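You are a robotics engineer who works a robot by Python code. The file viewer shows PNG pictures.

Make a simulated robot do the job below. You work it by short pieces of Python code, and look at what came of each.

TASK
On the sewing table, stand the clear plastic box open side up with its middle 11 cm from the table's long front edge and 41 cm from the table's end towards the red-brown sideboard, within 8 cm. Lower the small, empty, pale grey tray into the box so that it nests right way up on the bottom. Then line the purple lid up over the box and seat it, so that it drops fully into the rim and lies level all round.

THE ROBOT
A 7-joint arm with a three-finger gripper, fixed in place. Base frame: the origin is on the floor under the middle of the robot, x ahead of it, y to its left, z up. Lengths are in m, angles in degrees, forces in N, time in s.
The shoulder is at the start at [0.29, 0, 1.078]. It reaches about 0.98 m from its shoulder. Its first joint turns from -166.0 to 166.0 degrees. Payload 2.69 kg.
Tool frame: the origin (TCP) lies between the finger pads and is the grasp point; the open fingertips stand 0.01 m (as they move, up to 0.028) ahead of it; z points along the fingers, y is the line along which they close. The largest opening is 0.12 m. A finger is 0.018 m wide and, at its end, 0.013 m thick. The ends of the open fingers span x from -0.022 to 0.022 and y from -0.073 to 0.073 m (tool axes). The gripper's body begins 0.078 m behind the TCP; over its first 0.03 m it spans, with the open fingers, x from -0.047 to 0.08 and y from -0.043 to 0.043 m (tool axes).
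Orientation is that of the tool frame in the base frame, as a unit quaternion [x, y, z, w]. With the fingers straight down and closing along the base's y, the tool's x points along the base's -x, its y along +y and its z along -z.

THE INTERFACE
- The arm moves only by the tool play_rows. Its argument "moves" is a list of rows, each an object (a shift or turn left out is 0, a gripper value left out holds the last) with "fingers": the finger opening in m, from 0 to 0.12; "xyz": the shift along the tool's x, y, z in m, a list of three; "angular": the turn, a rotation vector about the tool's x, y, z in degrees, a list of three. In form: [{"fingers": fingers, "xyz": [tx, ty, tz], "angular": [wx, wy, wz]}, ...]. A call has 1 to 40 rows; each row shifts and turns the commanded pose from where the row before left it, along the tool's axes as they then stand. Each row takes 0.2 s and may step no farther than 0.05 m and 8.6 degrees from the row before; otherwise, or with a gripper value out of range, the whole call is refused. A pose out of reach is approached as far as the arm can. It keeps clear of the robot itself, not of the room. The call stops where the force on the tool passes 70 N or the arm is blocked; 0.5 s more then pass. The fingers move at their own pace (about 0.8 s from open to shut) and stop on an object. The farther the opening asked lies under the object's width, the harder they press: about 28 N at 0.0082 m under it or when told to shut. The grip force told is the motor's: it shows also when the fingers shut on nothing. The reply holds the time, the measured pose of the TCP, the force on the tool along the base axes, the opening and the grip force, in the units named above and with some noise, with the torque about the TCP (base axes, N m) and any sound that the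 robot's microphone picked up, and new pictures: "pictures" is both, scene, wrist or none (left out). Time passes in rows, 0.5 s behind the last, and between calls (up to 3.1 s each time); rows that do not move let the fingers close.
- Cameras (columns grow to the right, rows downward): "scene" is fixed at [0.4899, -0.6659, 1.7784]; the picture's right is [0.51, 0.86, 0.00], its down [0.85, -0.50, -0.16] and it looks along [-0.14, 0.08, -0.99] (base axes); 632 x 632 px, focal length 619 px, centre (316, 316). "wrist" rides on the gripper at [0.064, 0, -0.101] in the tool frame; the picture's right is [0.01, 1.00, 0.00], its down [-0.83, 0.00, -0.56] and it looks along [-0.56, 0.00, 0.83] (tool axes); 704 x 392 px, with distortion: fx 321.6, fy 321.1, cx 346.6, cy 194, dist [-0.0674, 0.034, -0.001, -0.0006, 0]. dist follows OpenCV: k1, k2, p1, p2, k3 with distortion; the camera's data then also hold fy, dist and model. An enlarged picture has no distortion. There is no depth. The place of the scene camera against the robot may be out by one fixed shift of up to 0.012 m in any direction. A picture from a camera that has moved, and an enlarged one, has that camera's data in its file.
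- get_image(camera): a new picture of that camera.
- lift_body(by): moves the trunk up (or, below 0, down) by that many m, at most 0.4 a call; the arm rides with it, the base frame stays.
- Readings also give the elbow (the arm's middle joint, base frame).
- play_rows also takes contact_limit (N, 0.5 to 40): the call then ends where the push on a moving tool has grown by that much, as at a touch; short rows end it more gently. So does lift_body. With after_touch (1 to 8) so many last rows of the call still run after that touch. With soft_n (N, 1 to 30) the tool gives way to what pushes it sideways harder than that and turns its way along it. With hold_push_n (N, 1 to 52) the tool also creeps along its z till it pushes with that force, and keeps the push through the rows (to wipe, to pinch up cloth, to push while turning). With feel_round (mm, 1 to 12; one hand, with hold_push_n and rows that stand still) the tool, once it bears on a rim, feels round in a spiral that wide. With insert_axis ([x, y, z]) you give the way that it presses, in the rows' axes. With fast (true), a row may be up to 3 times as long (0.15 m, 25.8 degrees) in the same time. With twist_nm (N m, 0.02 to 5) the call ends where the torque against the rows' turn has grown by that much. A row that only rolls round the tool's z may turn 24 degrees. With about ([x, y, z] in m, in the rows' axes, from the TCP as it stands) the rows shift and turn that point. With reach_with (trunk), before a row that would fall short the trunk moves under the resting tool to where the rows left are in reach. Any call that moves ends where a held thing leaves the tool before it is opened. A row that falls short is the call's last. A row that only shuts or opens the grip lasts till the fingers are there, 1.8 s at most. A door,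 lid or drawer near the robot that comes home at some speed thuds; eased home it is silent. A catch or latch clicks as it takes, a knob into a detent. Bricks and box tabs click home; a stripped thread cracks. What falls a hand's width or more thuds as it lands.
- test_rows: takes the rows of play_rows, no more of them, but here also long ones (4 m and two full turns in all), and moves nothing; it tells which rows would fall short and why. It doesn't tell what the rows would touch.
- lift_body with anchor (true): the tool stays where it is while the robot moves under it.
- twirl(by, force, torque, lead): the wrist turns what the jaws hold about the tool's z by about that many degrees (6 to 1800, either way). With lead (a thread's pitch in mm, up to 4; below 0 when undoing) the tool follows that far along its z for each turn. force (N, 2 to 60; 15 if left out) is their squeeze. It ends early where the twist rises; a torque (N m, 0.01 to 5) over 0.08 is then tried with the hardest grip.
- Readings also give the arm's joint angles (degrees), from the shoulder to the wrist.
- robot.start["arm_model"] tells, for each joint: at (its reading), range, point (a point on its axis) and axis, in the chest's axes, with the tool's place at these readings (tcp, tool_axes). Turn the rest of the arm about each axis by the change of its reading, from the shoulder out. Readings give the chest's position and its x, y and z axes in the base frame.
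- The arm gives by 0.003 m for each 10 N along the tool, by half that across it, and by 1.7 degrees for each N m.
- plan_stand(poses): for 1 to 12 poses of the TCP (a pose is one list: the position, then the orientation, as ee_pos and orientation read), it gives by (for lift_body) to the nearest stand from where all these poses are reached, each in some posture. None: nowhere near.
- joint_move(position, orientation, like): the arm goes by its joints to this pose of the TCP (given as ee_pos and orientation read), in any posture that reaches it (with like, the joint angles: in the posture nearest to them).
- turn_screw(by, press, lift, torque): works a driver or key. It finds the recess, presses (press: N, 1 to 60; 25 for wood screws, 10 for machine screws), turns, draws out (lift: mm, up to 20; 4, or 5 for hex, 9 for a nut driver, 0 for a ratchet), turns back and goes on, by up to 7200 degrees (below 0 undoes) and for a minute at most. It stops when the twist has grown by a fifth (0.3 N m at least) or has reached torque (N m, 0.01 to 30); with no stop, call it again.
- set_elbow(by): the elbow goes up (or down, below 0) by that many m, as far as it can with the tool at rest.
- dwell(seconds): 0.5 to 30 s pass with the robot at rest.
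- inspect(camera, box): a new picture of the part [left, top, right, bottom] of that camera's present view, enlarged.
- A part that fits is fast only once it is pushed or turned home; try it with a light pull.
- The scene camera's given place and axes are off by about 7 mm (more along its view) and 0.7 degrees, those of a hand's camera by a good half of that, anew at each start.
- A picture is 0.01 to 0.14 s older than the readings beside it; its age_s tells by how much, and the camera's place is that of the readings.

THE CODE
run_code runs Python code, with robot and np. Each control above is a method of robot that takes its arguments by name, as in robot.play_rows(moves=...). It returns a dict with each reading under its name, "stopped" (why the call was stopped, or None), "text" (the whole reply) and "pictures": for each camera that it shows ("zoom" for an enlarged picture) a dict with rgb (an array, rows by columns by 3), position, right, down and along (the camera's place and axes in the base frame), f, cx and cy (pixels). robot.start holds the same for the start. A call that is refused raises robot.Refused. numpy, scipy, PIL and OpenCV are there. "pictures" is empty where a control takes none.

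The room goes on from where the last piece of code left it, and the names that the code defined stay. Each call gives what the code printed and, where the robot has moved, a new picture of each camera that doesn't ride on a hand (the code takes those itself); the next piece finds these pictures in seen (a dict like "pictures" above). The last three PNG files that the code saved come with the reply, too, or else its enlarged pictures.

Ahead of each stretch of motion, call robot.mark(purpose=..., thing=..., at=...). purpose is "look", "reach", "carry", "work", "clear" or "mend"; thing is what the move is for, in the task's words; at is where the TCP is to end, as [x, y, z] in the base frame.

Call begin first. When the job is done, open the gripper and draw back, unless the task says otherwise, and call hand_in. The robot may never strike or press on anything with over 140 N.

Request:
begin()

```text
The code runs in /workdir/runs/start0.
clock: 0.0
ee_pos: [0.3271, -0.4546, 1.0908]
orientation: [0.0, 1.0, -0.001, 0.0]
ft_force: [0.8, -1.3, -0.6]
moment: [0.01, 0.01, 0.0]
finger_gap: 0.1198
gripper_force: 0.1
joint angles: [67.3, 14.3, -21.5, 103.5, 5.8, 63.3, -90.8]
elbow: [0.3265, -0.1294, 1.4497]
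trunk travel left (down, up): [-0.375, 0.211]
chest position: [0.2904, -0.0006, 1.0763]
chest axes: [[1.0, 0.0004, -0.0007], [-0.0004, 1.0, 0.0006], [0.0007, -0.0006, 1.0]]
at 0 s; pictures: scene
```

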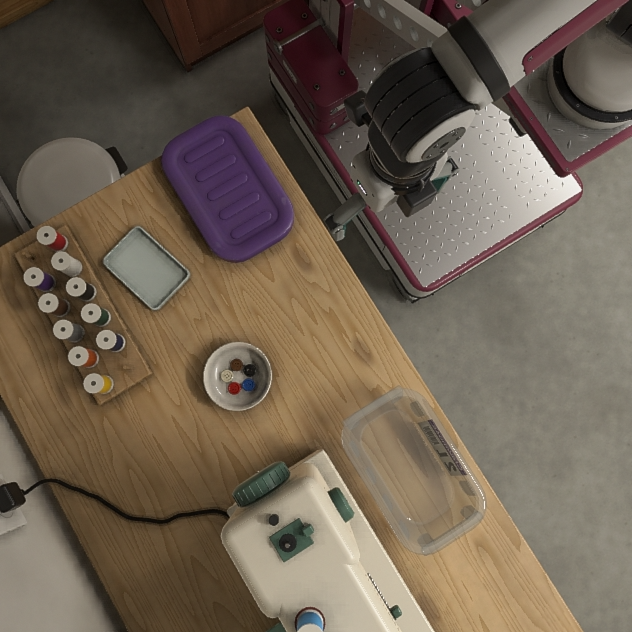

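```python
import json
s=robot.start
for k,v in s.items():
    if k not in('pictures','text'): print(k,v)
print({k:{kk:vv for kk,vv in v.items() if kk!='rgb'} for k,v in s['pictures'].items()})
from PIL import Image
w=robot.get_image(camera='wrist')
print({k:{kk:vv for kk,vv in v.items() if kk!='rgb'} for k,v in w['pictures'].items()})
Image.fromarray(w['pictures']['wrist']['rgb']).save('w0.png')
z=robot.inspect(camera='scene',box=[320,370,510,560]); zbox=z['pictures']['zoom']
print({kk:vv for kk,vv in zbox.items() if kk!='rgb'},zbox['rgb'].shape)
Image.fromarray(zbox['rgb']).save('zbox.png')
z=robot.inspect(camera='scene',box=[90,100,310,320]); zlid=z['pictures']['zoom']
Image.fromarray(zlid['rgb']).save('zlid.png')
```

```text
stopped None
clock 0.0
ee_pos [0.3271, -0.4546, 1.0908]
orientation [0.0, 1.0, -0.001, 0.0]
ft_force [0.8, -1.3, -0.6]
moment [0.01, 0.01, 0.0]
finger_gap 0.1198
gripper_force 0.1
joint angles [67.3, 14.3, -21.5, 103.5, 5.8, 63.3, -90.8]
elbow [0.3265, -0.1294, 1.4497]
trunk travel left (down, up) [-0.375, 0.211]
chest position [0.2904, -0.0006, 1.0763]
chest axes [[1.0, 0.0004, -0.0007], [-0.0004, 1.0, 0.0006], [0.0007, -0.0006, 1.0]]
arm_model {'at': [67.33, 14.27, -21.47, 103.48, 5.8, 63.32, -90.83], 'range': [[-164.0, 164.0], [-84.0, 118.0], [-147.0, 147.0], [2.0, 147.0], [-164.0, 164.0], [-115.0, 115.0], [-172.0, 172.0]], 'point': [[-0.0006, 0.0005, -0.1564], [-0.0007, 0.0006, 0.0014], [0.0104, -0.0261, 0.1155], [0.0367, -0.1259, 0.3728], [0.039, -0.2426, 0.3571], [0.0361, -0.454, 0.251], [0.0361, -0.454, 0.181]], 'axis': [[0.0007, -0.0006, -1.0], [0.9228, 0.3854, 0.0004], [0.0944, -0.2269, 0.9693], [0.9955, 0.0313, -0.0896], [-0.0123, -0.8937, -0.4485], [0.9999, -0.014, 0.0007], [0.0007, -0.0005, -1.0]], 'slides': [False, False, False, False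, False, False, False], 'tcp': [0.0362, -0.4541, 0.0156], 'tool_axes': [[-1.0, -0.0004, -0.0007], [-0.0004, 1.0, -0.0005], [0.0007, -0.0005, -1.0]]}
{'scene': {'position': array([ 0.4899, -0.6659,  1.7784]), 'right': array([0.511 , 0.8596, 0.    ]), 'down': array([ 0.8488, -0.5046, -0.1577]), 'along': array([-0.1356,  0.0806, -0.9875]), 'f': 619.4, 'cx': 316.0, 'cy': 316.0, 'age_s': 0.103}, 'wrist': {'position': array([ 0.2626, -0.4546,  1.1923]), 'right': array([-5.e-03,  1.e+00,  7.e-04]), 'down': array([0.8323, 0.0037, 0.5543]), 'along': array([ 0.5543,  0.0034, -0.8323]), 'f': 321.6, 'cx': 346.6, 'cy': 194.0, 'fy': 321.1, 'dist': array([-0.0674,  0.034 , -0.001 , -0.0006,  0.    ]), 'model': 'radial', 'age_s': 0.112}}
{'wrist': {'position': array([ 0.2626, -0.4546,  1.1923]), 'right': array([-5.e-03,  1.e+00,  7.e-04]), 'down': array([0.8323, 0.0037, 0.5543]), 'along': array([ 0.5543,  0.0034, -0.8323]), 'f': 321.6, 'cx': 346.6, 'cy': 194.0, 'fy': 321.1, 'dist': array([-0.0674,  0.034 , -0.001 , -0.0006,  0.    ]), 'model': 'radial', 'age_s': 0.112}}
{'position': array([ 0.4899, -0.6659,  1.7784]), 'right': array([0.511 , 0.8596, 0.    ]), 'down': array([ 0.8488, -0.5046, -0.1577]), 'along': array([-0.1356,  0.0806, -0.9875]), 'f': 2060.2, 'cx': -13.3, 'cy': -179.6, 'age_s': 0.103} (632, 632, 3)
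at 0 s; pictures: w0.png, zbox.png, zlid.png
```

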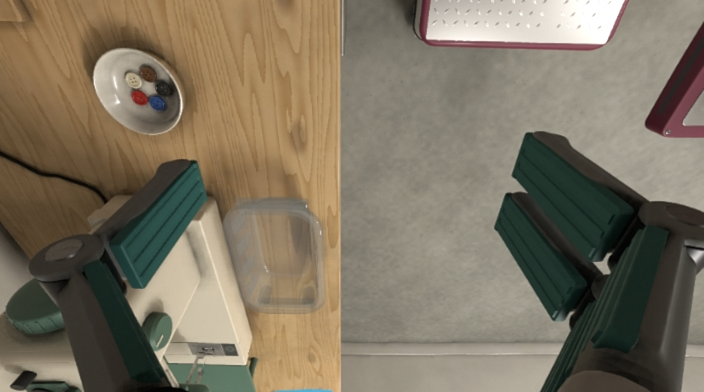

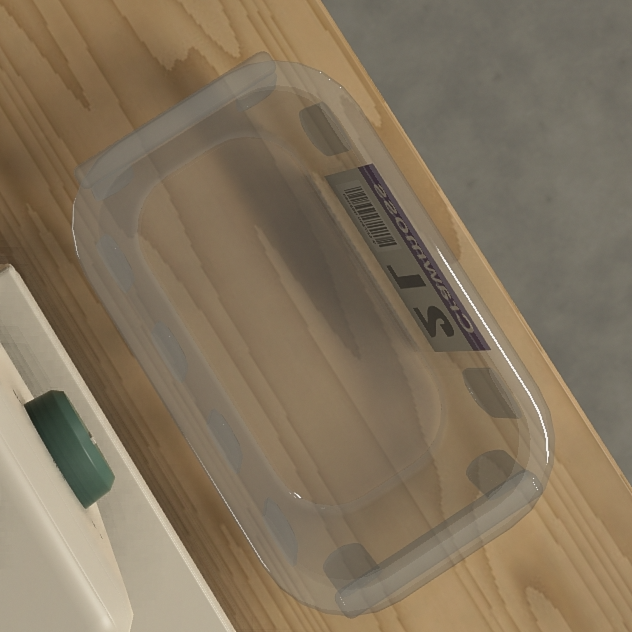

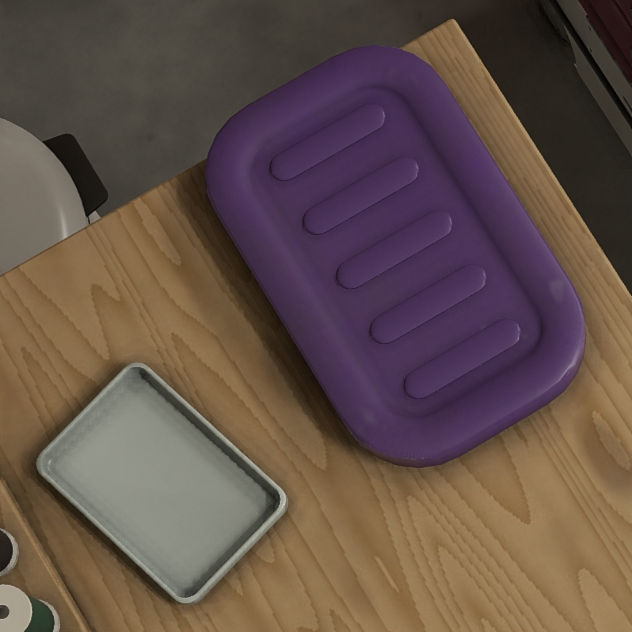

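```python
import cv2
def ray(c,u,v):
    if 'dist' in c and c.get('dist') is not None:
        K=np.array([[c['f'],0,c['cx']],[0,c.get('fy',c['f']),c['cy']],[0,0,1]])
        x,y=cv2.undistortPoints(np.array([[[u,v]]],float),K,np.array(c['dist'],float))[0,0]
    else:
        x=(u-c['cx'])/c['f']; y=(v-c['cy'])/c['f']
    d=np.array(c['along'])+x*np.array(c['right'])+y*np.array(c['down'])
    return np.array(c['position']),d/np.linalg.norm(d)
def onz(c,u,v,z):
    p,d=ray(c,u,v); return p+d*(z-p[2])/d[2]
def proj(c,P):
    P=np.atleast_2d(P)-np.array(c['position'])
    x=P@c['right']/(P@c['along']); y=P@c['down']/(P@c['along'])
    if 'dist' in c and c.get('dist') is not None:
        k1,k2,p1,p2,k3=c['dist']; r=x*x+y*y; f=1+k1*r+k2*r*r+k3*r**3
        x,y=x*f+2*p1*x*y+p2*(r+2*x*x), y*f+p1*(r+2*y*y)+2*p2*x*y
    return np.c_[c['cx']+c['f']*x,c['cy']+c.get('fy',c['f'])*y]
def tri(*obs):
    A=np.zeros((3,3));b=np.zeros(3);rs=[]
    for c,u,v in obs:
        p,d=ray(c,u,v);M=np.eye(3)-np.outer(d,d);A+=M;b+=M@p;rs.append((p,M))
    X=np.linalg.solve(A,b)
    return X.round(4),[round(float(np.linalg.norm(M@(X-p))),4) for p,M in rs]
def zoom(cam,box,name=None):
    z=robot.inspect(camera=cam,box=box)['pictures']['zoom']
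    if name: Image.fromarray(z['rgb']).save(name)
    return z
S0=robot.start['pictures']['scene']; W0=w['pictures']['wrist']
wz1=zoom('wrist',[200,180,360,330],'wz1.png')
wz2=zoom('wrist',[80,30,200,150],'wz2.png')
sz2=zoom('scene',[185,325,290,430],'sz2.png')
print(wz1['rgb'].shape,wz2['rgb'].shape)
```

```text
(390, 704, 3) (390, 704, 3)
at 0 s; pictures: wz1.png, wz2.png, sz2.png
```

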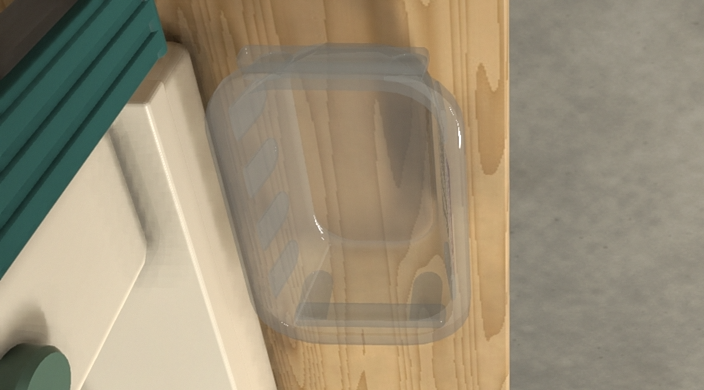

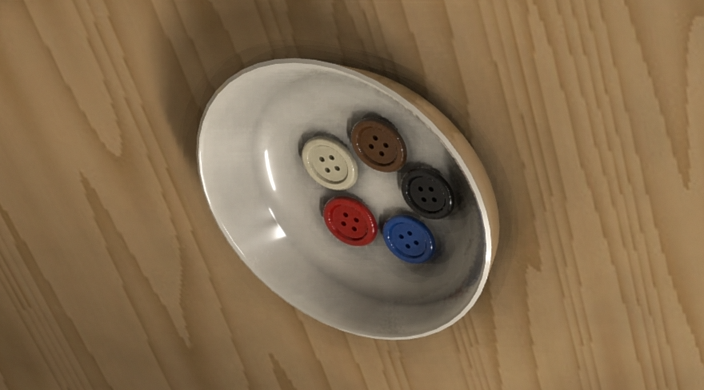

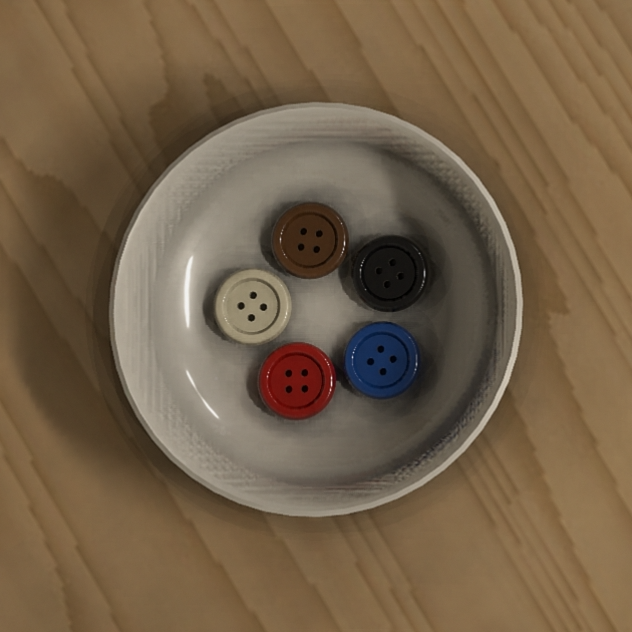

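```python
for a,b in [((329,163),(252,306)),((378,145),(310,240)),((427,192),(390,274)),((408,240),(382,360)),((349,221),(297,380))]:
    print(tri((wz2,*a),(sz2,*b)))
# sewing machine bed corner
print(tri((wz1,180,42),(zbox,8,264)))
for z in (0.72,0.74,0.76):
    print(z,[onz(S0,*p,z).round(3) for p in [(248,107),(583,631),(0,247)]], [onz(W0,*p,z).round(3) for p in [(341,0),(341,380)]])
```

```text
(array([ 0.3662, -0.7558,  0.7423]), [0.009, 0.009])
(array([ 0.3586, -0.7327,  0.7415]), [0.0094, 0.0094])
(array([ 0.3781, -0.7178,  0.7426]), [0.0095, 0.0095])
(array([ 0.3981, -0.7309,  0.7466]), [0.0098, 0.0098])
(array([ 0.3904, -0.7545,  0.7452]), [0.0091, 0.0091])
(array([ 0.5475, -0.6778,  0.7645]), [0.0091, 0.0091])
0.72 [array([-0.052, -0.489,  0.72 ]), array([ 1.002, -0.473,  0.72 ]), array([-0.046, -0.995,  0.72 ])] [array([ 0.279, -0.461,  0.72 ]), array([ 1.243, -0.466,  0.72 ])]
0.74 [array([-0.041, -0.492,  0.74 ]), array([ 0.992, -0.477,  0.74 ]), array([-0.036, -0.989,  0.74 ])] [array([ 0.279, -0.461,  0.74 ]), array([ 1.202, -0.465,  0.74 ])]
0.76 [array([-0.031, -0.495,  0.76 ]), array([ 0.982, -0.48 ,  0.76 ]), array([-0.025, -0.983,  0.76 ])] [array([ 0.278, -0.461,  0.76 ]), array([ 1.16 , -0.465,  0.76 ])]
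at 0 s; pictures: none, as the robot has not moved
```

```python
zl1=zoom('scene',[150,105,255,210],'zl1.png')
zl2=zoom('scene',[195,165,300,270],'zl2.png')
zt=zoom('scene',[95,215,200,320],'zt.png')
```

```text
at 0 s; pictures: zl1.png, zl2.png, zt.png
```

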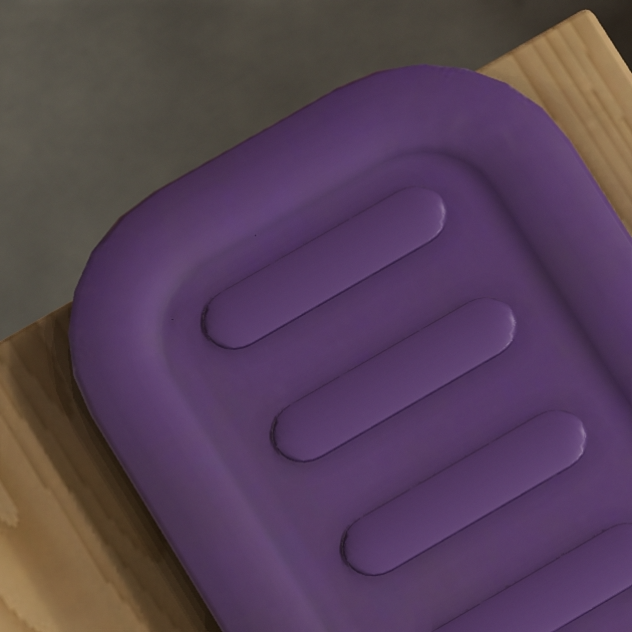

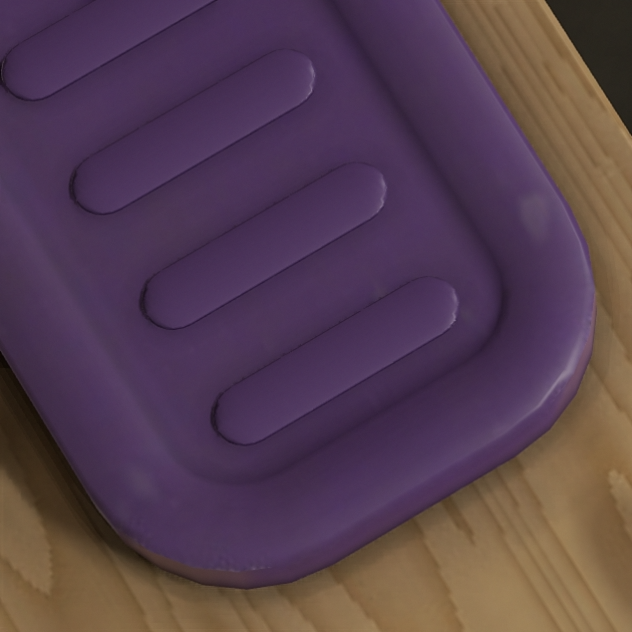

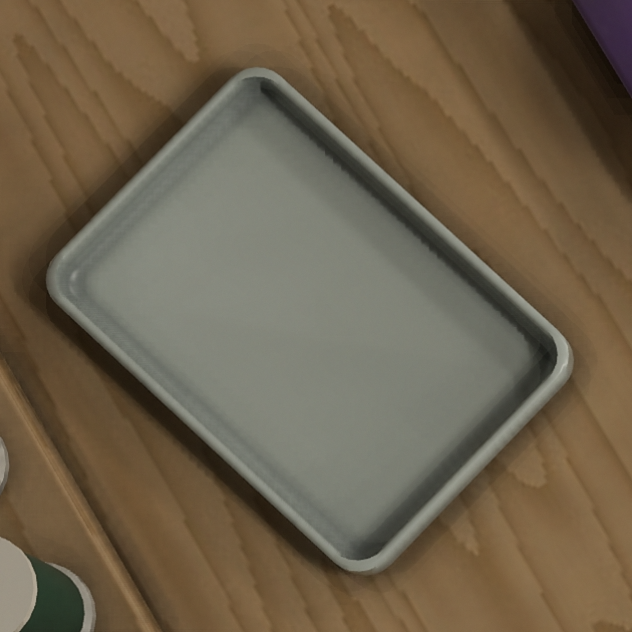

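```python
zb1=zoom('scene',[335,378,440,483],'zb1.png')
zb2=zoom('scene',[388,458,493,563],'zb2.png')
wz3=zoom('wrist',[215,190,335,320],'wz3.png')
```

```text
at 0 s; pictures: zb1.png, zb2.png, wz3.png
```

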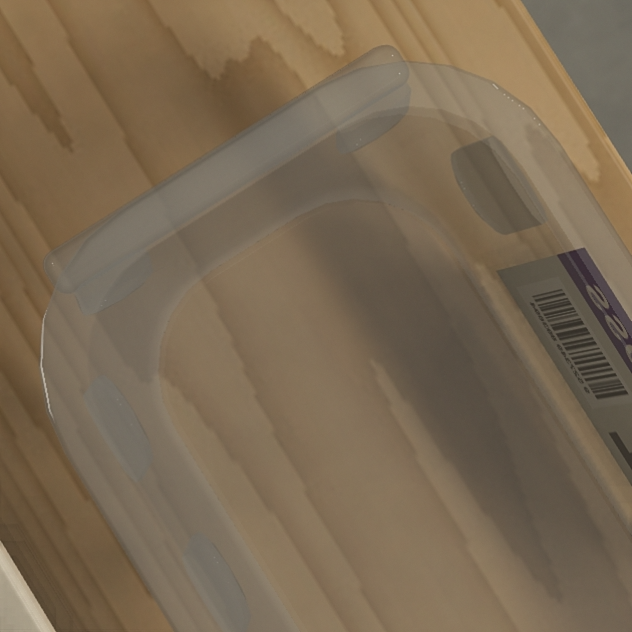

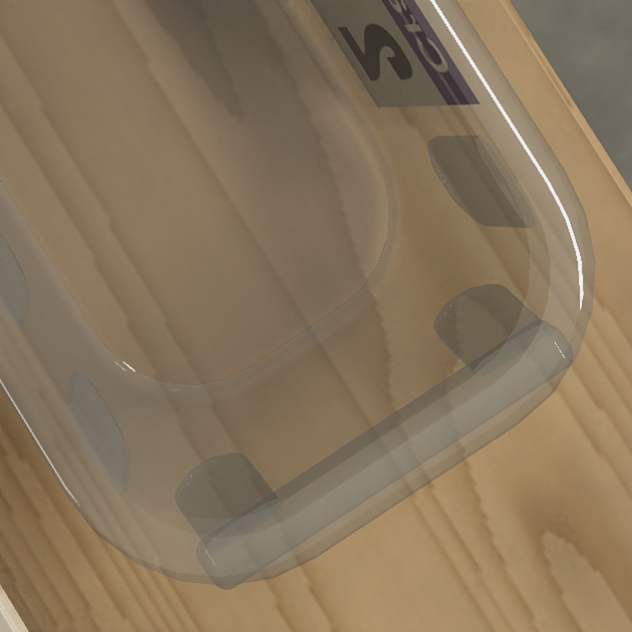

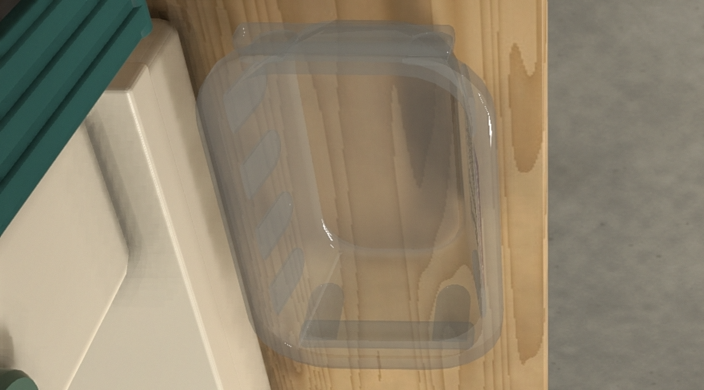

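```python
def rect(c,z,x0,x1,y0,y1,res=0.0004,grid=0.02,name=None,gain=1.0):
    # image: columns = +x, rows = -y (view from above)
    xs=np.arange(x0,x1,res); ys=np.arange(y1,y0,-res)
    X,Y=np.meshgrid(xs,ys); P=np.c_[X.ravel(),Y.ravel(),np.full(X.size,z)]
    uv=proj(c,P).astype(np.float32)
    im=cv2.remap(c['rgb'],uv[:,0].reshape(X.shape),uv[:,1].reshape(X.shape),cv2.INTER_CUBIC)
    im=np.clip(im.astype(float)*gain,0,255).astype(np.uint8)
    if grid:
        for gx in np.arange(np.ceil(x0/grid)*grid,x1,grid):
            u=int(round((gx-x0)/res)); cv2.line(im,(u,0),(u,8),(255,255,0),1); cv2.putText(im,'%.2f'%gx,(u-14,20),0,0.33,(255,255,0),1)
            for gy in np.arange(np.ceil(y0/grid)*grid,y1,grid):
                v=int(round((y1-gy)/res)); cv2.circle(im,(u,v),1,(0,255,255),-1)
        for gy in np.arange(np.ceil(y0/grid)*grid,y1,grid):
            v=int(round((y1-gy)/res)); cv2.putText(im,'%.2f'%gy,(0,v+4),0,0.33,(255,255,0),1)
    if name: Image.fromarray(im).save(name)
    return im
print('handle corners',tri((wz3,235,27),(zb1,47,262)),tri((wz3,453,32),(zb1,393,47)))
print('far handle',tri((wz3,303,322),(zb2,200,540)),tri((wz3,470,323),(zb2,548,322)))
rect(zbox,0.82,0.49,0.79,-0.68,-0.45,name='r1.png');
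rect(zlid,0.755,-0.09,0.27,-0.9,-0.47,res=0.0005,name='r2.png',gain=1.3);
zg=zoom('scene',[310,110,470,270],'zg.png')
```

```text
handle corners (array([ 0.5257, -0.6268,  0.803 ]), [0.0103, 0.0103]) (array([ 0.5231, -0.5193,  0.8109]), [0.012, 0.012])
far handle (array([ 0.7423, -0.6225,  0.8115]), [0.0093, 0.0093]) (array([ 0.7412, -0.5196,  0.8132]), [0.0093, 0.0093])
at 0 s; pictures: r1.png, r2.png, zg.png
```

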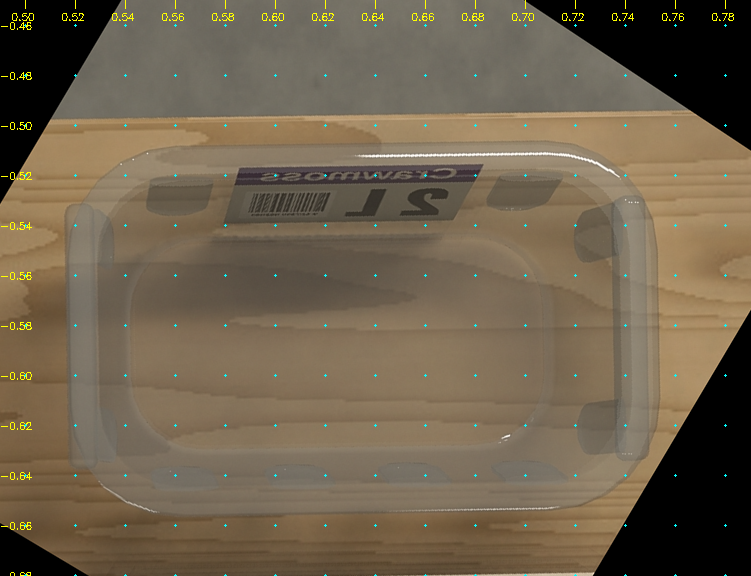

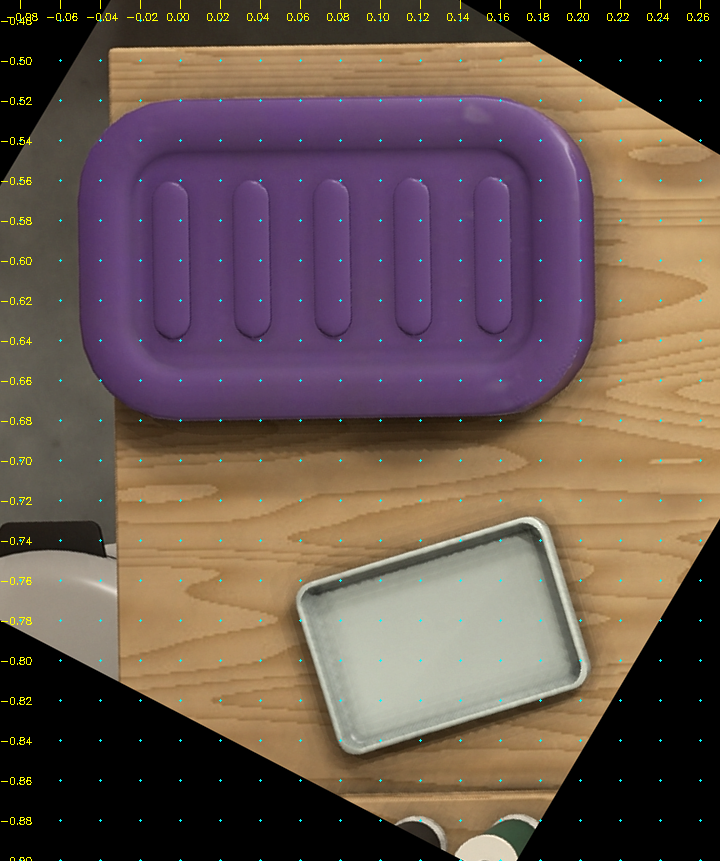

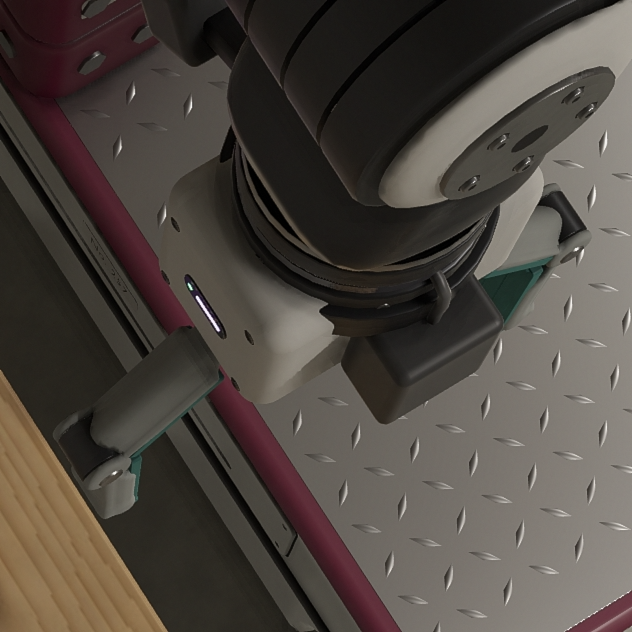

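```python
from scipy.spatial.transform import Rotation as Rot, Slerp
state={'p':np.array(robot.start['ee_pos']),'R':Rot.from_quat(robot.start['orientation']),'f':0.12}
RD=Rot.from_quat([0,1,0,0])
def ori(yaw=0,rx=0,ry=0):
    # fingers down, turned by yaw about base z, then tilted about base x and y
    return Rot.from_euler('y',ry,degrees=True)*Rot.from_euler('x',rx,degrees=True)*Rot.from_euler('z',yaw,degrees=True)*RD
def mkrows(wps,step=0.04,astep=7.5,ease=True,p0=None,R0=None,f0=None,blend=0.03):
    # wps: list of (p,R,f); corners are rounded, speed eased at both ends
    P=[state['p'] if p0 is None else np.array(p0)];Rs=[state['R'] if R0 is None else R0];F=[state['f'] if f0 is None else f0]
    for p,R,f in wps:
        P.append(np.array(p,float));Rs.append(Rs[-1] if R is None else R);F.append(F[-1] if f is None else f)
    P=np.array(P)
    L=[max(np.linalg.norm(P[i+1]-P[i])/step,np.degrees((Rs[i].inv()*Rs[i+1]).magnitude())/astep,1e-3) for i in range(len(P)-1)]
    T=np.r_[0,np.cumsum(L)];sl=Slerp(T,Rot.concatenate(Rs))
    def pos(t):
        q=np.array([np.interp(t,T,P[:,k]) for k in range(3)])
        for i in range(1,len(P)-1):
            b=min(blend/step,L[i-1]*0.5,L[i]*0.5)
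            if b>0 and abs(t-T[i])<b:
                a=P[i]+(P[i-1]-P[i])*b/L[i-1];c=P[i]+(P[i+1]-P[i])*b/L[i];s=(t-T[i]+b)/(2*b)
                q=(1-s)**2*a+2*s*(1-s)*P[i]+s*s*c
        return q
    tot=T[-1]
    if ease and tot>1.5:
        n=int(np.ceil(tot+1.4));wt=np.ones(n);wt[0]=wt[-1]=0.45
        if n>4: wt[1]=wt[-2]=0.85
    else:
        n=max(1,int(np.ceil(tot)));wt=np.ones(n)
    ts=np.minimum(np.cumsum(wt)/wt.sum()*tot,tot)
    rows=[];pp=P[0];RR=Rs[0]
    for t in ts:
        q=pos(t);R=sl(t)
        rows.append({'fingers':float(round(np.interp(t,T,F),4)),'xyz':[float(v) for v in RR.inv().apply(q-pp)],'angular':[float(v) for v in (RR.inv()*R).as_rotvec(degrees=True)]})
        pp=q;RR=R
    return rows,(P[-1],Rs[-1],F[-1])
def show(r):
    print({k:r.get(k) for k in ('stopped','clock','ee_pos','orientation','ft_force','moment','finger_gap','gripper_force','joint angles')})
    extra=[l for l in r['text'].split('\n') if not l.startswith(('clock','ee_pos','orientation','ft_force','moment','finger_gap','gripper_force','joint angles','elbow','trunk','chest'))]
    if extra: print(extra)
def go(wps,step=0.04,astep=7.5,ease=True,blend=0.03,hold=0,**kw):
    global last
    rows,(p,R,f)=mkrows(wps,step,astep,ease,blend=blend)
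    rows+= [{'fingers':float(f)}]*hold
    r=robot.play_rows(moves=rows,**kw); last=r
    state['f']=f
    if r['stopped']:
        state['p']=np.array(r['ee_pos']);state['R']=Rot.from_quat(r['orientation'])
    else:
        state['p']=p;state['R']=R
    show(r); print('err mm',((np.array(r['ee_pos'])-p)*1000).round(1),'deg',(Rot.from_quat(r['orientation'])*R.inv()).as_rotvec(degrees=True).round(2),'rows',len(rows))
    return r
def wpic(name=None):
    c=robot.get_image(camera='wrist')['pictures']['wrist']
    if name: Image.fromarray(c['rgb']).save(name)
    return c
rows,_=mkrows([((0.50,-0.49,0.98),ori(0,-4),0.09),((0.635,-0.49,0.88),ori(0,-8),0.05),((0.635,-0.50,0.82),None,None)])
print(robot.test_rows(moves=rows)['text'])
robot.mark(purpose='reach',thing='clear plastic box',at=[0.635,-0.50,0.815])
go([((0.52,-0.485,0.97),ori(0,-4),0.10)])
W1=wpic('w1.png')
```

```text
every row is in reach
{'stopped': None, 'clock': 3.2, 'ee_pos': [0.519, -0.4846, 0.9718], 'orientation': [0.001, 0.999, -0.032, -0.001], 'ft_force': [-0.1, 0.2, 0.2], 'moment': [0.05, -0.02, -0.02], 'finger_gap': 0.0995, 'gripper_force': 0.0, 'joint angles': [52.6, 30.8, -15.4, 99.4, 8.4, 47.7, -71.0]}
["joints allow a turn about the tool's z of: [290.0, -160.0]"]
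err mm [-1.   0.4  1.8] deg [ 0.33  0.11 -0.12] rows 8
at 3 s; pictures: scene, w1.png
```

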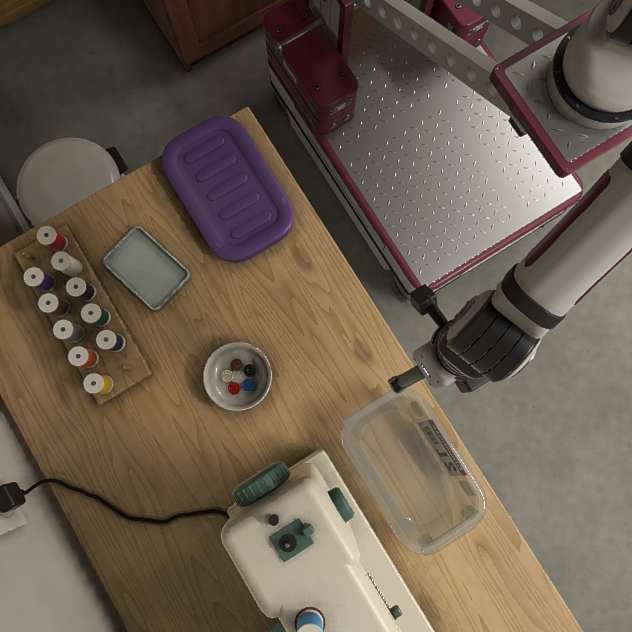

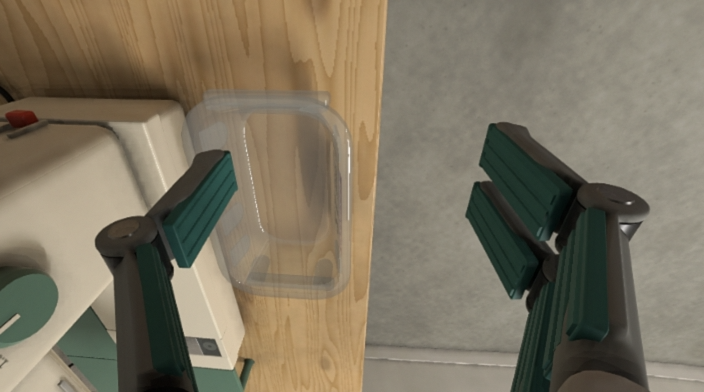

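```python
w1a=zoom('wrist',[170,75,400,200],'w1a.png')
w1b=zoom('wrist',[180,190,400,312],'w1b.png')
w1c=zoom('wrist',[170,80,400,310],'w1c.png')
print({k:v for k,v in W1.items() if k!='rgb'})
```

```text
{'position': array([ 0.4562, -0.4789,  1.0724]), 'right': array([-0.0025,  0.998 , -0.0634]), 'down': array([0.8323, 0.0371, 0.5531]), 'along': array([ 0.5543, -0.0514, -0.8307]), 'f': 321.6, 'cx': 346.6, 'cy': 194.0, 'fy': 321.1, 'dist': array([-0.0674,  0.034 , -0.001 , -0.0006,  0.    ]), 'model': 'radial', 'age_s': 0.123}
at 3 s; pictures: w1a.png, w1b.png, w1c.png
```

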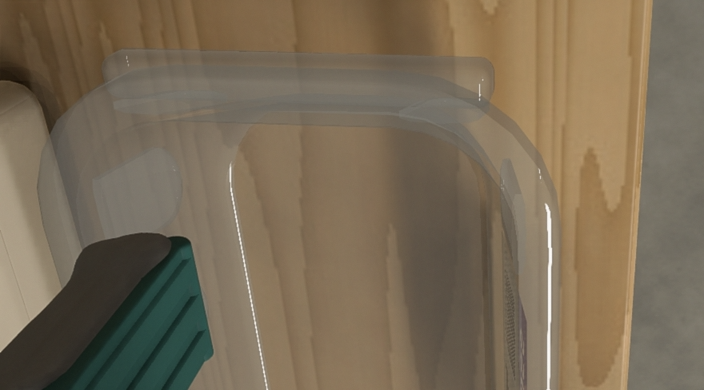

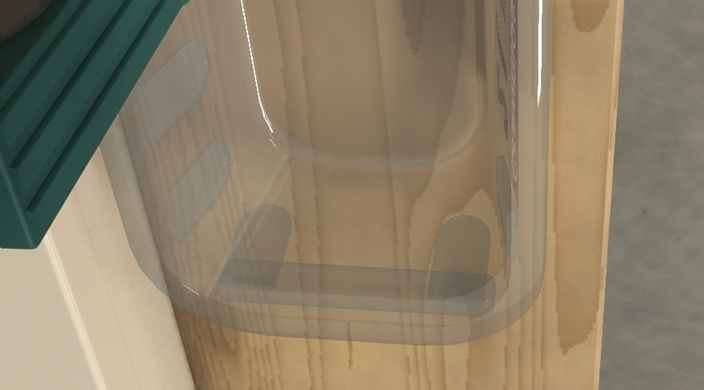

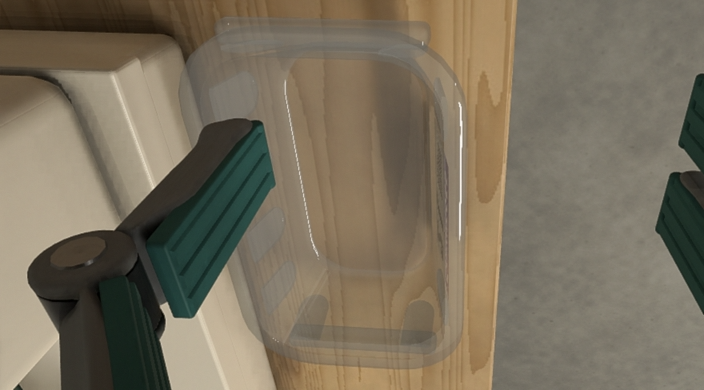

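```python
print('knot',tri((wz3,519,43),(w1a,585,148)),tri((wz3,525,172),(w1b,588,31)))
print('handle',tri((wz3,238,23),(w1a,117,49)),tri((wz3,450,27),(w1a,486,58)))
print('far handle',tri((wz3,310,321),(w1b,228,260)),tri((wz3,468,323),(w1b,490,275)))
def hp(im):
    g=cv2.cvtColor(im,cv2.COLOR_RGB2GRAY).astype(np.float32); return cv2.GaussianBlur(g,(0,0),1.2)-cv2.GaussianBlur(g,(0,0),6)
def ncc(a,b):
    a=a-a.mean();b=b-b.mean();return float((a*b).sum()/np.sqrt((a*a).sum()*(b*b).sum()))
for reg in [(0.42,0.51,-0.62,-0.475),(0.56,0.70,-0.49,-0.468),(0.86,1.0,-0.6,-0.48)]:
    out=[]
    for z in np.arange(0.715,0.765,0.003):
        a=hp(rect(W0,z,*reg,res=0.0007,grid=0));b=hp(rect(W1,z,*reg,res=0.0007,grid=0));out.append((round(ncc(a,b),3),round(z,3)))
    print(reg,sorted(out)[::-1][:4])
A=rect(W1,0.74,0.40,0.9,-0.70,-0.44,res=0.0007);B=rect(S0,0.74,0.40,0.9,-0.70,-0.44,res=0.0007);C=rect(W0,0.74,0.40,0.9,-0.70,-0.44,res=0.0007)
Image.fromarray(np.vstack([A,B,C])).save('cmp.png')
```

```text
knot (array([ 0.579 , -0.4819,  0.7494]), [0.0022, 0.0022]) (array([ 0.678 , -0.4778,  0.7515]), [0.0003, 0.0003])
handle (array([ 0.5348, -0.62  ,  0.7953]), [0.0003, 0.0003]) (array([ 0.5343, -0.5118,  0.7986]), [0.0002, 0.0002])
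far handle (array([ 0.748 , -0.6112,  0.8119]), [0.0013, 0.0013]) (array([ 0.7683, -0.5141,  0.796 ]), [0.0009, 0.0009])
(0.42, 0.51, -0.62, -0.475) [(0.121, np.float64(0.751)), (0.121, np.float64(0.748)), (0.115, np.float64(0.754)), (0.113, np.float64(0.745))]
(0.56, 0.7, -0.49, -0.468) [(0.945, np.float64(0.751)), (0.942, np.float64(0.754)), (0.921, np.float64(0.748)), (0.914, np.float64(0.757))]
(0.86, 1.0, -0.6, -0.48) [(0.812, np.float64(0.763)), (0.798, np.float64(0.76)), (0.684, np.float64(0.757)), (0.682, np.float64(0.754))]
at 3 s; pictures: cmp.png
```

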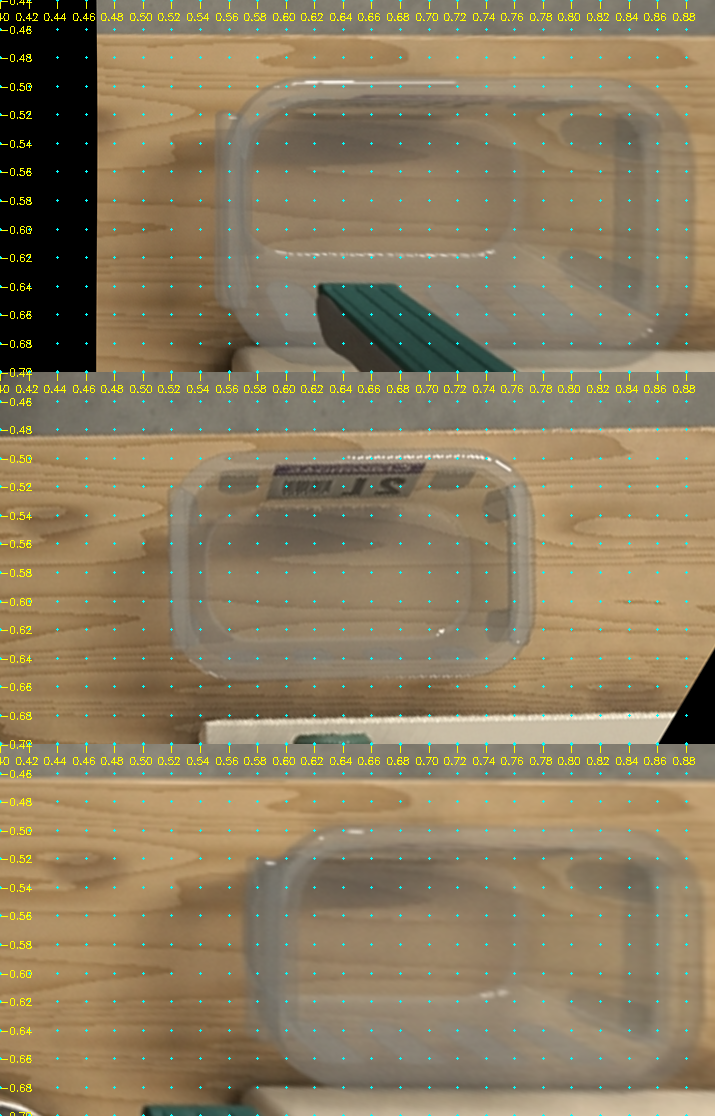

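```python
def mosaic_scene(n=4):
    t=632//n; im=np.zeros((632*n,632*n,3),np.uint8)
    for i in range(n):
        for j in range(n):
            z=zoom('scene',[j*t,i*t,(j+1)*t,(i+1)*t])
            if i==0 and j==0: c=dict(z)
            if i==1 and j==1: print(z['f'],z['cx'],z['cy'],c['cx'],c['cy'])
            im[i*632:(i+1)*632,j*632:(j+1)*632]=z['rgb']
    c['rgb']=im; return c
SM=mosaic_scene()
def mosaic_wrist(n=3):
    tiles=[]
    for i in range(n):
        for j in range(n):
            tiles.append(zoom('wrist',[int(max(0,j*704/n-12)),int(max(0,i*392/n-7)),int(min(704,(j+1)*704/n+12)),int(min(392,(i+1)*392/n+7))]))
    f=321.6*2.5; c={k:tiles[0][k] for k in('position','right','down','along')}
    base=robot.get_image(camera='wrist')['pictures']['wrist']
    c={k:base[k] for k in('position','right','down','along')}
    c.update(f=f,cx=920.,cy=510.)
    U,V=np.meshgrid(np.arange(1860),np.arange(1030))
    P=c['position']+c['along']+((U.ravel()-c['cx'])/f)[:,None]*c['right']+((V.ravel()-c['cy'])/f)[:,None]*c['down']
    im=np.zeros((1030,1860,3),np.uint8)
    for t in tiles:
        uv=proj(t,P).astype(np.float32);u=uv[:,0].reshape(U.shape);v=uv[:,1].reshape(U.shape)
        m=(u>=1)&(v>=1)&(u<t['rgb'].shape[1]-2)&(v<t['rgb'].shape[0]-2)
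        im[m]=cv2.remap(t['rgb'],u,v,cv2.INTER_CUBIC)[m]
    c['rgb']=im
    return c
WM1=mosaic_wrist()
Image.fromarray(WM1['rgb']).save('wm1.png')
print({k:v for k,v in w1a.items() if k!='rgb'})
```

```text
2477.4 632.0 632.0 1264.0 1264.0
{'position': array([ 0.4562, -0.4789,  1.0724]), 'right': array([-0.0025,  0.998 , -0.0634]), 'down': array([0.8323, 0.0371, 0.5531]), 'along': array([ 0.5543, -0.0514, -0.8307]), 'f': 965.6, 'cx': 542.0, 'cy': 368.5, 'age_s': 0.123}
at 3 s; pictures: wm1.png
```

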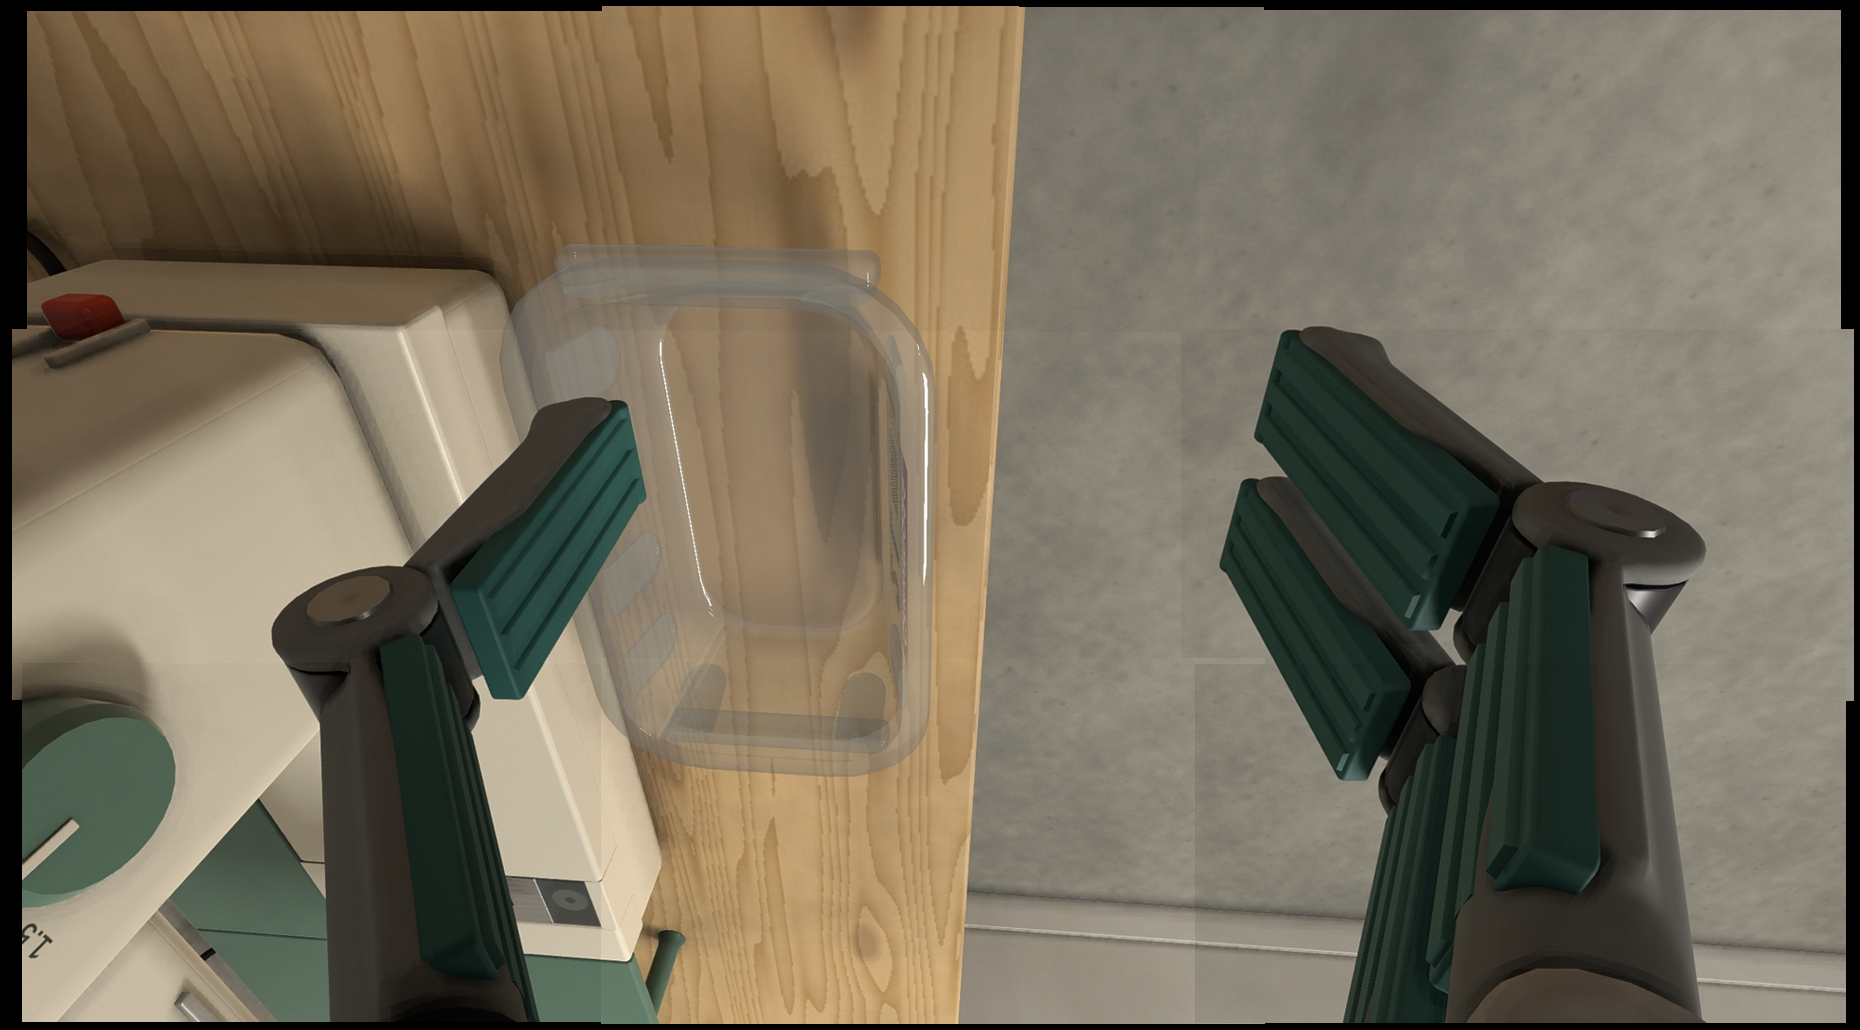

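```python
from scipy.optimize import least_squares
def rect(c,z,x0,x1,y0,y1,res=0.0004,grid=0.02,name=None,gain=1.0):
    xs=np.arange(x0,x1,res); ys=np.arange(y1,y0,-res)
    X,Y=np.meshgrid(xs,ys); P=np.c_[X.ravel(),Y.ravel(),np.full(X.size,z)]
    uv=(proj(c,P)-0.5).astype(np.float32)
    uv[((P-c['position'])@c['along'])<0.02]=-100
    im=cv2.remap(c['rgb'],uv[:,0].reshape(X.shape),uv[:,1].reshape(X.shape),cv2.INTER_CUBIC)
    im=np.clip(im.astype(float)*gain,0,255).astype(np.uint8)
    if grid:
        for gx in np.arange(np.ceil(x0/grid)*grid,x1,grid):
            u=int(round((gx-x0)/res)); cv2.line(im,(u,0),(u,8),(255,255,0),1); cv2.putText(im,'%.2f'%gx,(u-14,20),0,0.33,(255,255,0),1)
            for gy in np.arange(np.ceil(y0/grid)*grid,y1,grid):
                v=int(round((y1-gy)/res)); cv2.circle(im,(u,v),1,(0,255,255),-1)
        for gy in np.arange(np.ceil(y0/grid)*grid,y1,grid):
            v=int(round((y1-gy)/res)); cv2.putText(im,'%.2f'%gy,(0,v+4),0,0.33,(255,255,0),1)
    if name: Image.fromarray(im).save(name)
    return im
cal=np.zeros(13);cal[12]=0.748
def isscene(c): return c['position'][2]>1.7
def fix(c,x=None):
    x=cal if x is None else x
    d=x[0:6] if isscene(c) else x[6:12]
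    M=np.c_[c['right'],c['down'],c['along']];U,_,Vt=np.linalg.svd(M);M=U@Vt
    M2=M@Rot.from_rotvec(d[3:6]).as_matrix()
    o=dict(c);o.update(position=c['position']+M@d[:3],right=M2[:,0],down=M2[:,1],along=M2[:,2]);return o
def woodmask(im):
    h=cv2.cvtColor(im,cv2.COLOR_RGB2HSV);return (h[...,0]>10)&(h[...,0]<24)&(h[...,1]>85)&(h[...,2]>50)
def match(ca,cb,reg,res=0.0006,half=24,srch=45,excl=(),thr=0.7):
    z=cal[12];fa,fb=fix(ca),fix(cb)
    A=rect(fa,z,*reg,res=res,grid=0);B=rect(fb,z,*reg,res=res,grid=0)
    ma=woodmask(A);a=hp(A);b=hp(B);out=[]
    for v in range(half,A.shape[0]-half,half):
        for u in range(half,A.shape[1]-half,half):
            x,y=reg[0]+u*res,reg[3]-v*res
            if any(e[0]<x<e[1] and e[2]<y<e[3] for e in excl): continue
            if ma[v-half:v+half,u-half:u+half].mean()<0.97: continue
            t=a[v-half:v+half,u-half:u+half]
            v0,u0=max(0,v-half-srch),max(0,u-half-srch)
            S=b[v0:v+half+srch,u0:u+half+srch]
            m=cv2.matchTemplate(S,t,cv2.TM_CCOEFF_NORMED);_,mx,_,(iu,iv)=cv2.minMaxLoc(m)
            if mx<thr or iu<4 or iv<4 or iu>m.shape[1]-5 or iv>m.shape[0]-5: continue
            if mx-max(m[iv,iu-4],m[iv,iu+4])<0.025 or mx-max(m[iv-4,iu],m[iv+4,iu])<0.025: continue
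            du=0.5*(m[iv,iu-1]-m[iv,iu+1])/(m[iv,iu-1]-2*mx+m[iv,iu+1]);dv=0.5*(m[iv-1,iu]-m[iv+1,iu])/(m[iv-1,iu]-2*mx+m[iv+1,iu])
            ub,vb=u0+iu+du+half,v0+iv+dv+half
            out.append((proj(fa,[x,y,z])[0],proj(fb,[reg[0]+ub*res,reg[3]-vb*res,z])[0]))
    return (ca,cb,np.array([o[0] for o in out]),np.array([o[1] for o in out]))
def onzs(c,uv,z):
    uv=np.asarray(uv,float)
    if c.get('dist') is not None:
        K=np.array([[c['f'],0,c['cx']],[0,c.get('fy',c['f']),c['cy']],[0,0,1]])
        xy=cv2.undistortPoints(uv[:,None,:],K,np.array(c['dist'],float))[:,0]
    else: xy=(uv-[c['cx'],c['cy']])/c['f']
    d=c['along']+xy[:,:1]*c['right']+xy[:,1:]*c['down']
    return c['position']+d*((z-c['position'][2])/d[:,2])[:,None]
def bundle(MS,ztab=None):
    global cal
    sig=np.r_[0.008,0.008,0.012,[np.radians(0.5)]*3,0.0025,0.0025,0.004,[np.radians(0.3)]*3]
    def res(x):
        r=[x[:12]/sig]
        if ztab: r.append([(x[12]-ztab)/0.0005])
        for ca,cb,ua,ub in MS:
            if len(ua): r.append(((onzs(fix(ca,x),ua,x[12])-onzs(fix(cb,x),ub,x[12]))[:,:2]/0.0007).ravel()*min(1,np.sqrt(25/len(ua))))
        return np.concatenate(r)
    s=least_squares(res,cal,loss='soft_l1',f_scale=1.5,x_scale=0.005);cal=s.x
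    print('scene t mm',(cal[:3]*1e3).round(1),'r',np.degrees(cal[3:6]).round(2),'wrist t',(cal[6:9]*1e3).round(1),'r',np.degrees(cal[9:12]).round(2),'z',cal[12].round(4),'+-',np.sqrt(np.linalg.inv(s.jac.T@s.jac)[12,12]).round(4))
    for ca,cb,ua,ub in MS:
        if len(ua):
            e=(onzs(fix(ca),ua,cal[12])-onzs(fix(cb),ub,cal[12]))[:,:2]*1e3;print(len(ua),np.median(e,0).round(2),np.median(abs(e),0).round(2))
exb=[(0.51,0.90,-0.7,-0.49)]
for it in range(2):
    s=45 if it==0 else 10
    MS=[match(WM1,SM,(0.42,1.1,-0.85,-0.44),excl=exb,srch=s),match(W0,SM,(0.25,1.1,-0.98,-0.44),excl=exb,srch=s,thr=0.6),match(wz2,SM,(0.25,0.55,-0.95,-0.6),srch=s),match(W0,WM1,(0.42,1.1,-0.85,-0.44),excl=exb,srch=s,thr=0.6)]
    bundle(MS)
```

```text
scene t mm [ 48.3  88.5 -15.7] r [ 4.91 -1.11  2.04] wrist t [-0.3 -1.2 -3.9] r [-0.39  0.31  0.39] z 0.7536 +- 0.0043
56 [ 0.64 -0.19] [0.76 0.48]
326 [-0.03 -0.1 ] [0.51 0.81]
69 [-0.57 -0.07] [0.58 0.31]
109 [0.42 0.03] [1.07 0.49]
scene t mm [ 12.5  -7.8 -26. ] r [-0.46  0.73  0.84] wrist t [ 2.9  0.2 -0.7] r [-0.04 -0.3  -0.61] z 0.7538 +- 0.0036
43 [ 0.02 -0.14] [0.26 0.14]
269 [-0.01  0.04] [0.21 0.14]
62 [-0.17  0.13] [0.22 0.14]
89 [ 0.1  -0.18] [0.32 0.25]
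at 3 s; pictures: none, as the robot has not moved
```

```python
def bundle(MS,ztab=None):
    global cal
    sig=np.r_[0.007,0.007,0.011,[np.radians(0.5)]*3,0.002,0.002,0.003,[np.radians(0.3)]*3]
    def res(x):
        r=[x[:12]/sig]
        if ztab: r.append([(x[12]-ztab)/0.0005])
        for ca,cb,ua,ub in MS:
            if len(ua):
                e=((onzs(fix(ca,x),ua,x[12])-onzs(fix(cb,x),ub,x[12]))[:,:2]/0.0007).ravel()
                r.append(np.sign(e)*np.sqrt(np.log1p(e*e))*min(1,np.sqrt(20/len(ua))))
        return np.concatenate(r)
    s=least_squares(res,cal,x_scale=0.005);cal=s.x
    print('scene t mm',(cal[:3]*1e3).round(1),'r',np.degrees(cal[3:6]).round(2),'wrist t',(cal[6:9]*1e3).round(1),'r',np.degrees(cal[9:12]).round(2),'z',cal[12].round(4),'+-',np.sqrt(np.linalg.inv(s.jac.T@s.jac)[12,12]).round(4))
    for ca,cb,ua,ub in MS:
        if len(ua):
            e=(onzs(fix(ca),ua,cal[12])-onzs(fix(cb),ub,cal[12]))[:,:2]*1e3;print(len(ua),np.median(e,0).round(2),np.median(abs(e),0).round(2))
bundle(MS)
for z in (0.82,0.83,0.84):
    A=rect(fix(WM1),z,0.49,0.79,-0.66,-0.47,res=0.0005);B=rect(fix(zbox),z,0.49,0.79,-0.66,-0.47,res=0.0005)
    if z==0.82: ims=[]
    ims.append(np.hstack([A,B]))
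Image.fromarray(np.vstack(ims)).save('cmp.png')
```

```text
scene t mm [  8.8  -2.5 -24.4] r [-0.25  0.85  0.94] wrist t [ 0.5 -0.5  0.4] r [-0.09 -0.27 -0.49] z 0.7524 +- 0.0027
43 [ 0.07 -0.14] [0.24 0.14]
269 [0.02 0.04] [0.19 0.14]
62 [-0.19  0.12] [0.2  0.14]
89 [ 0.1 -0.2] [0.37 0.27]
at 3 s; pictures: cmp.png
```

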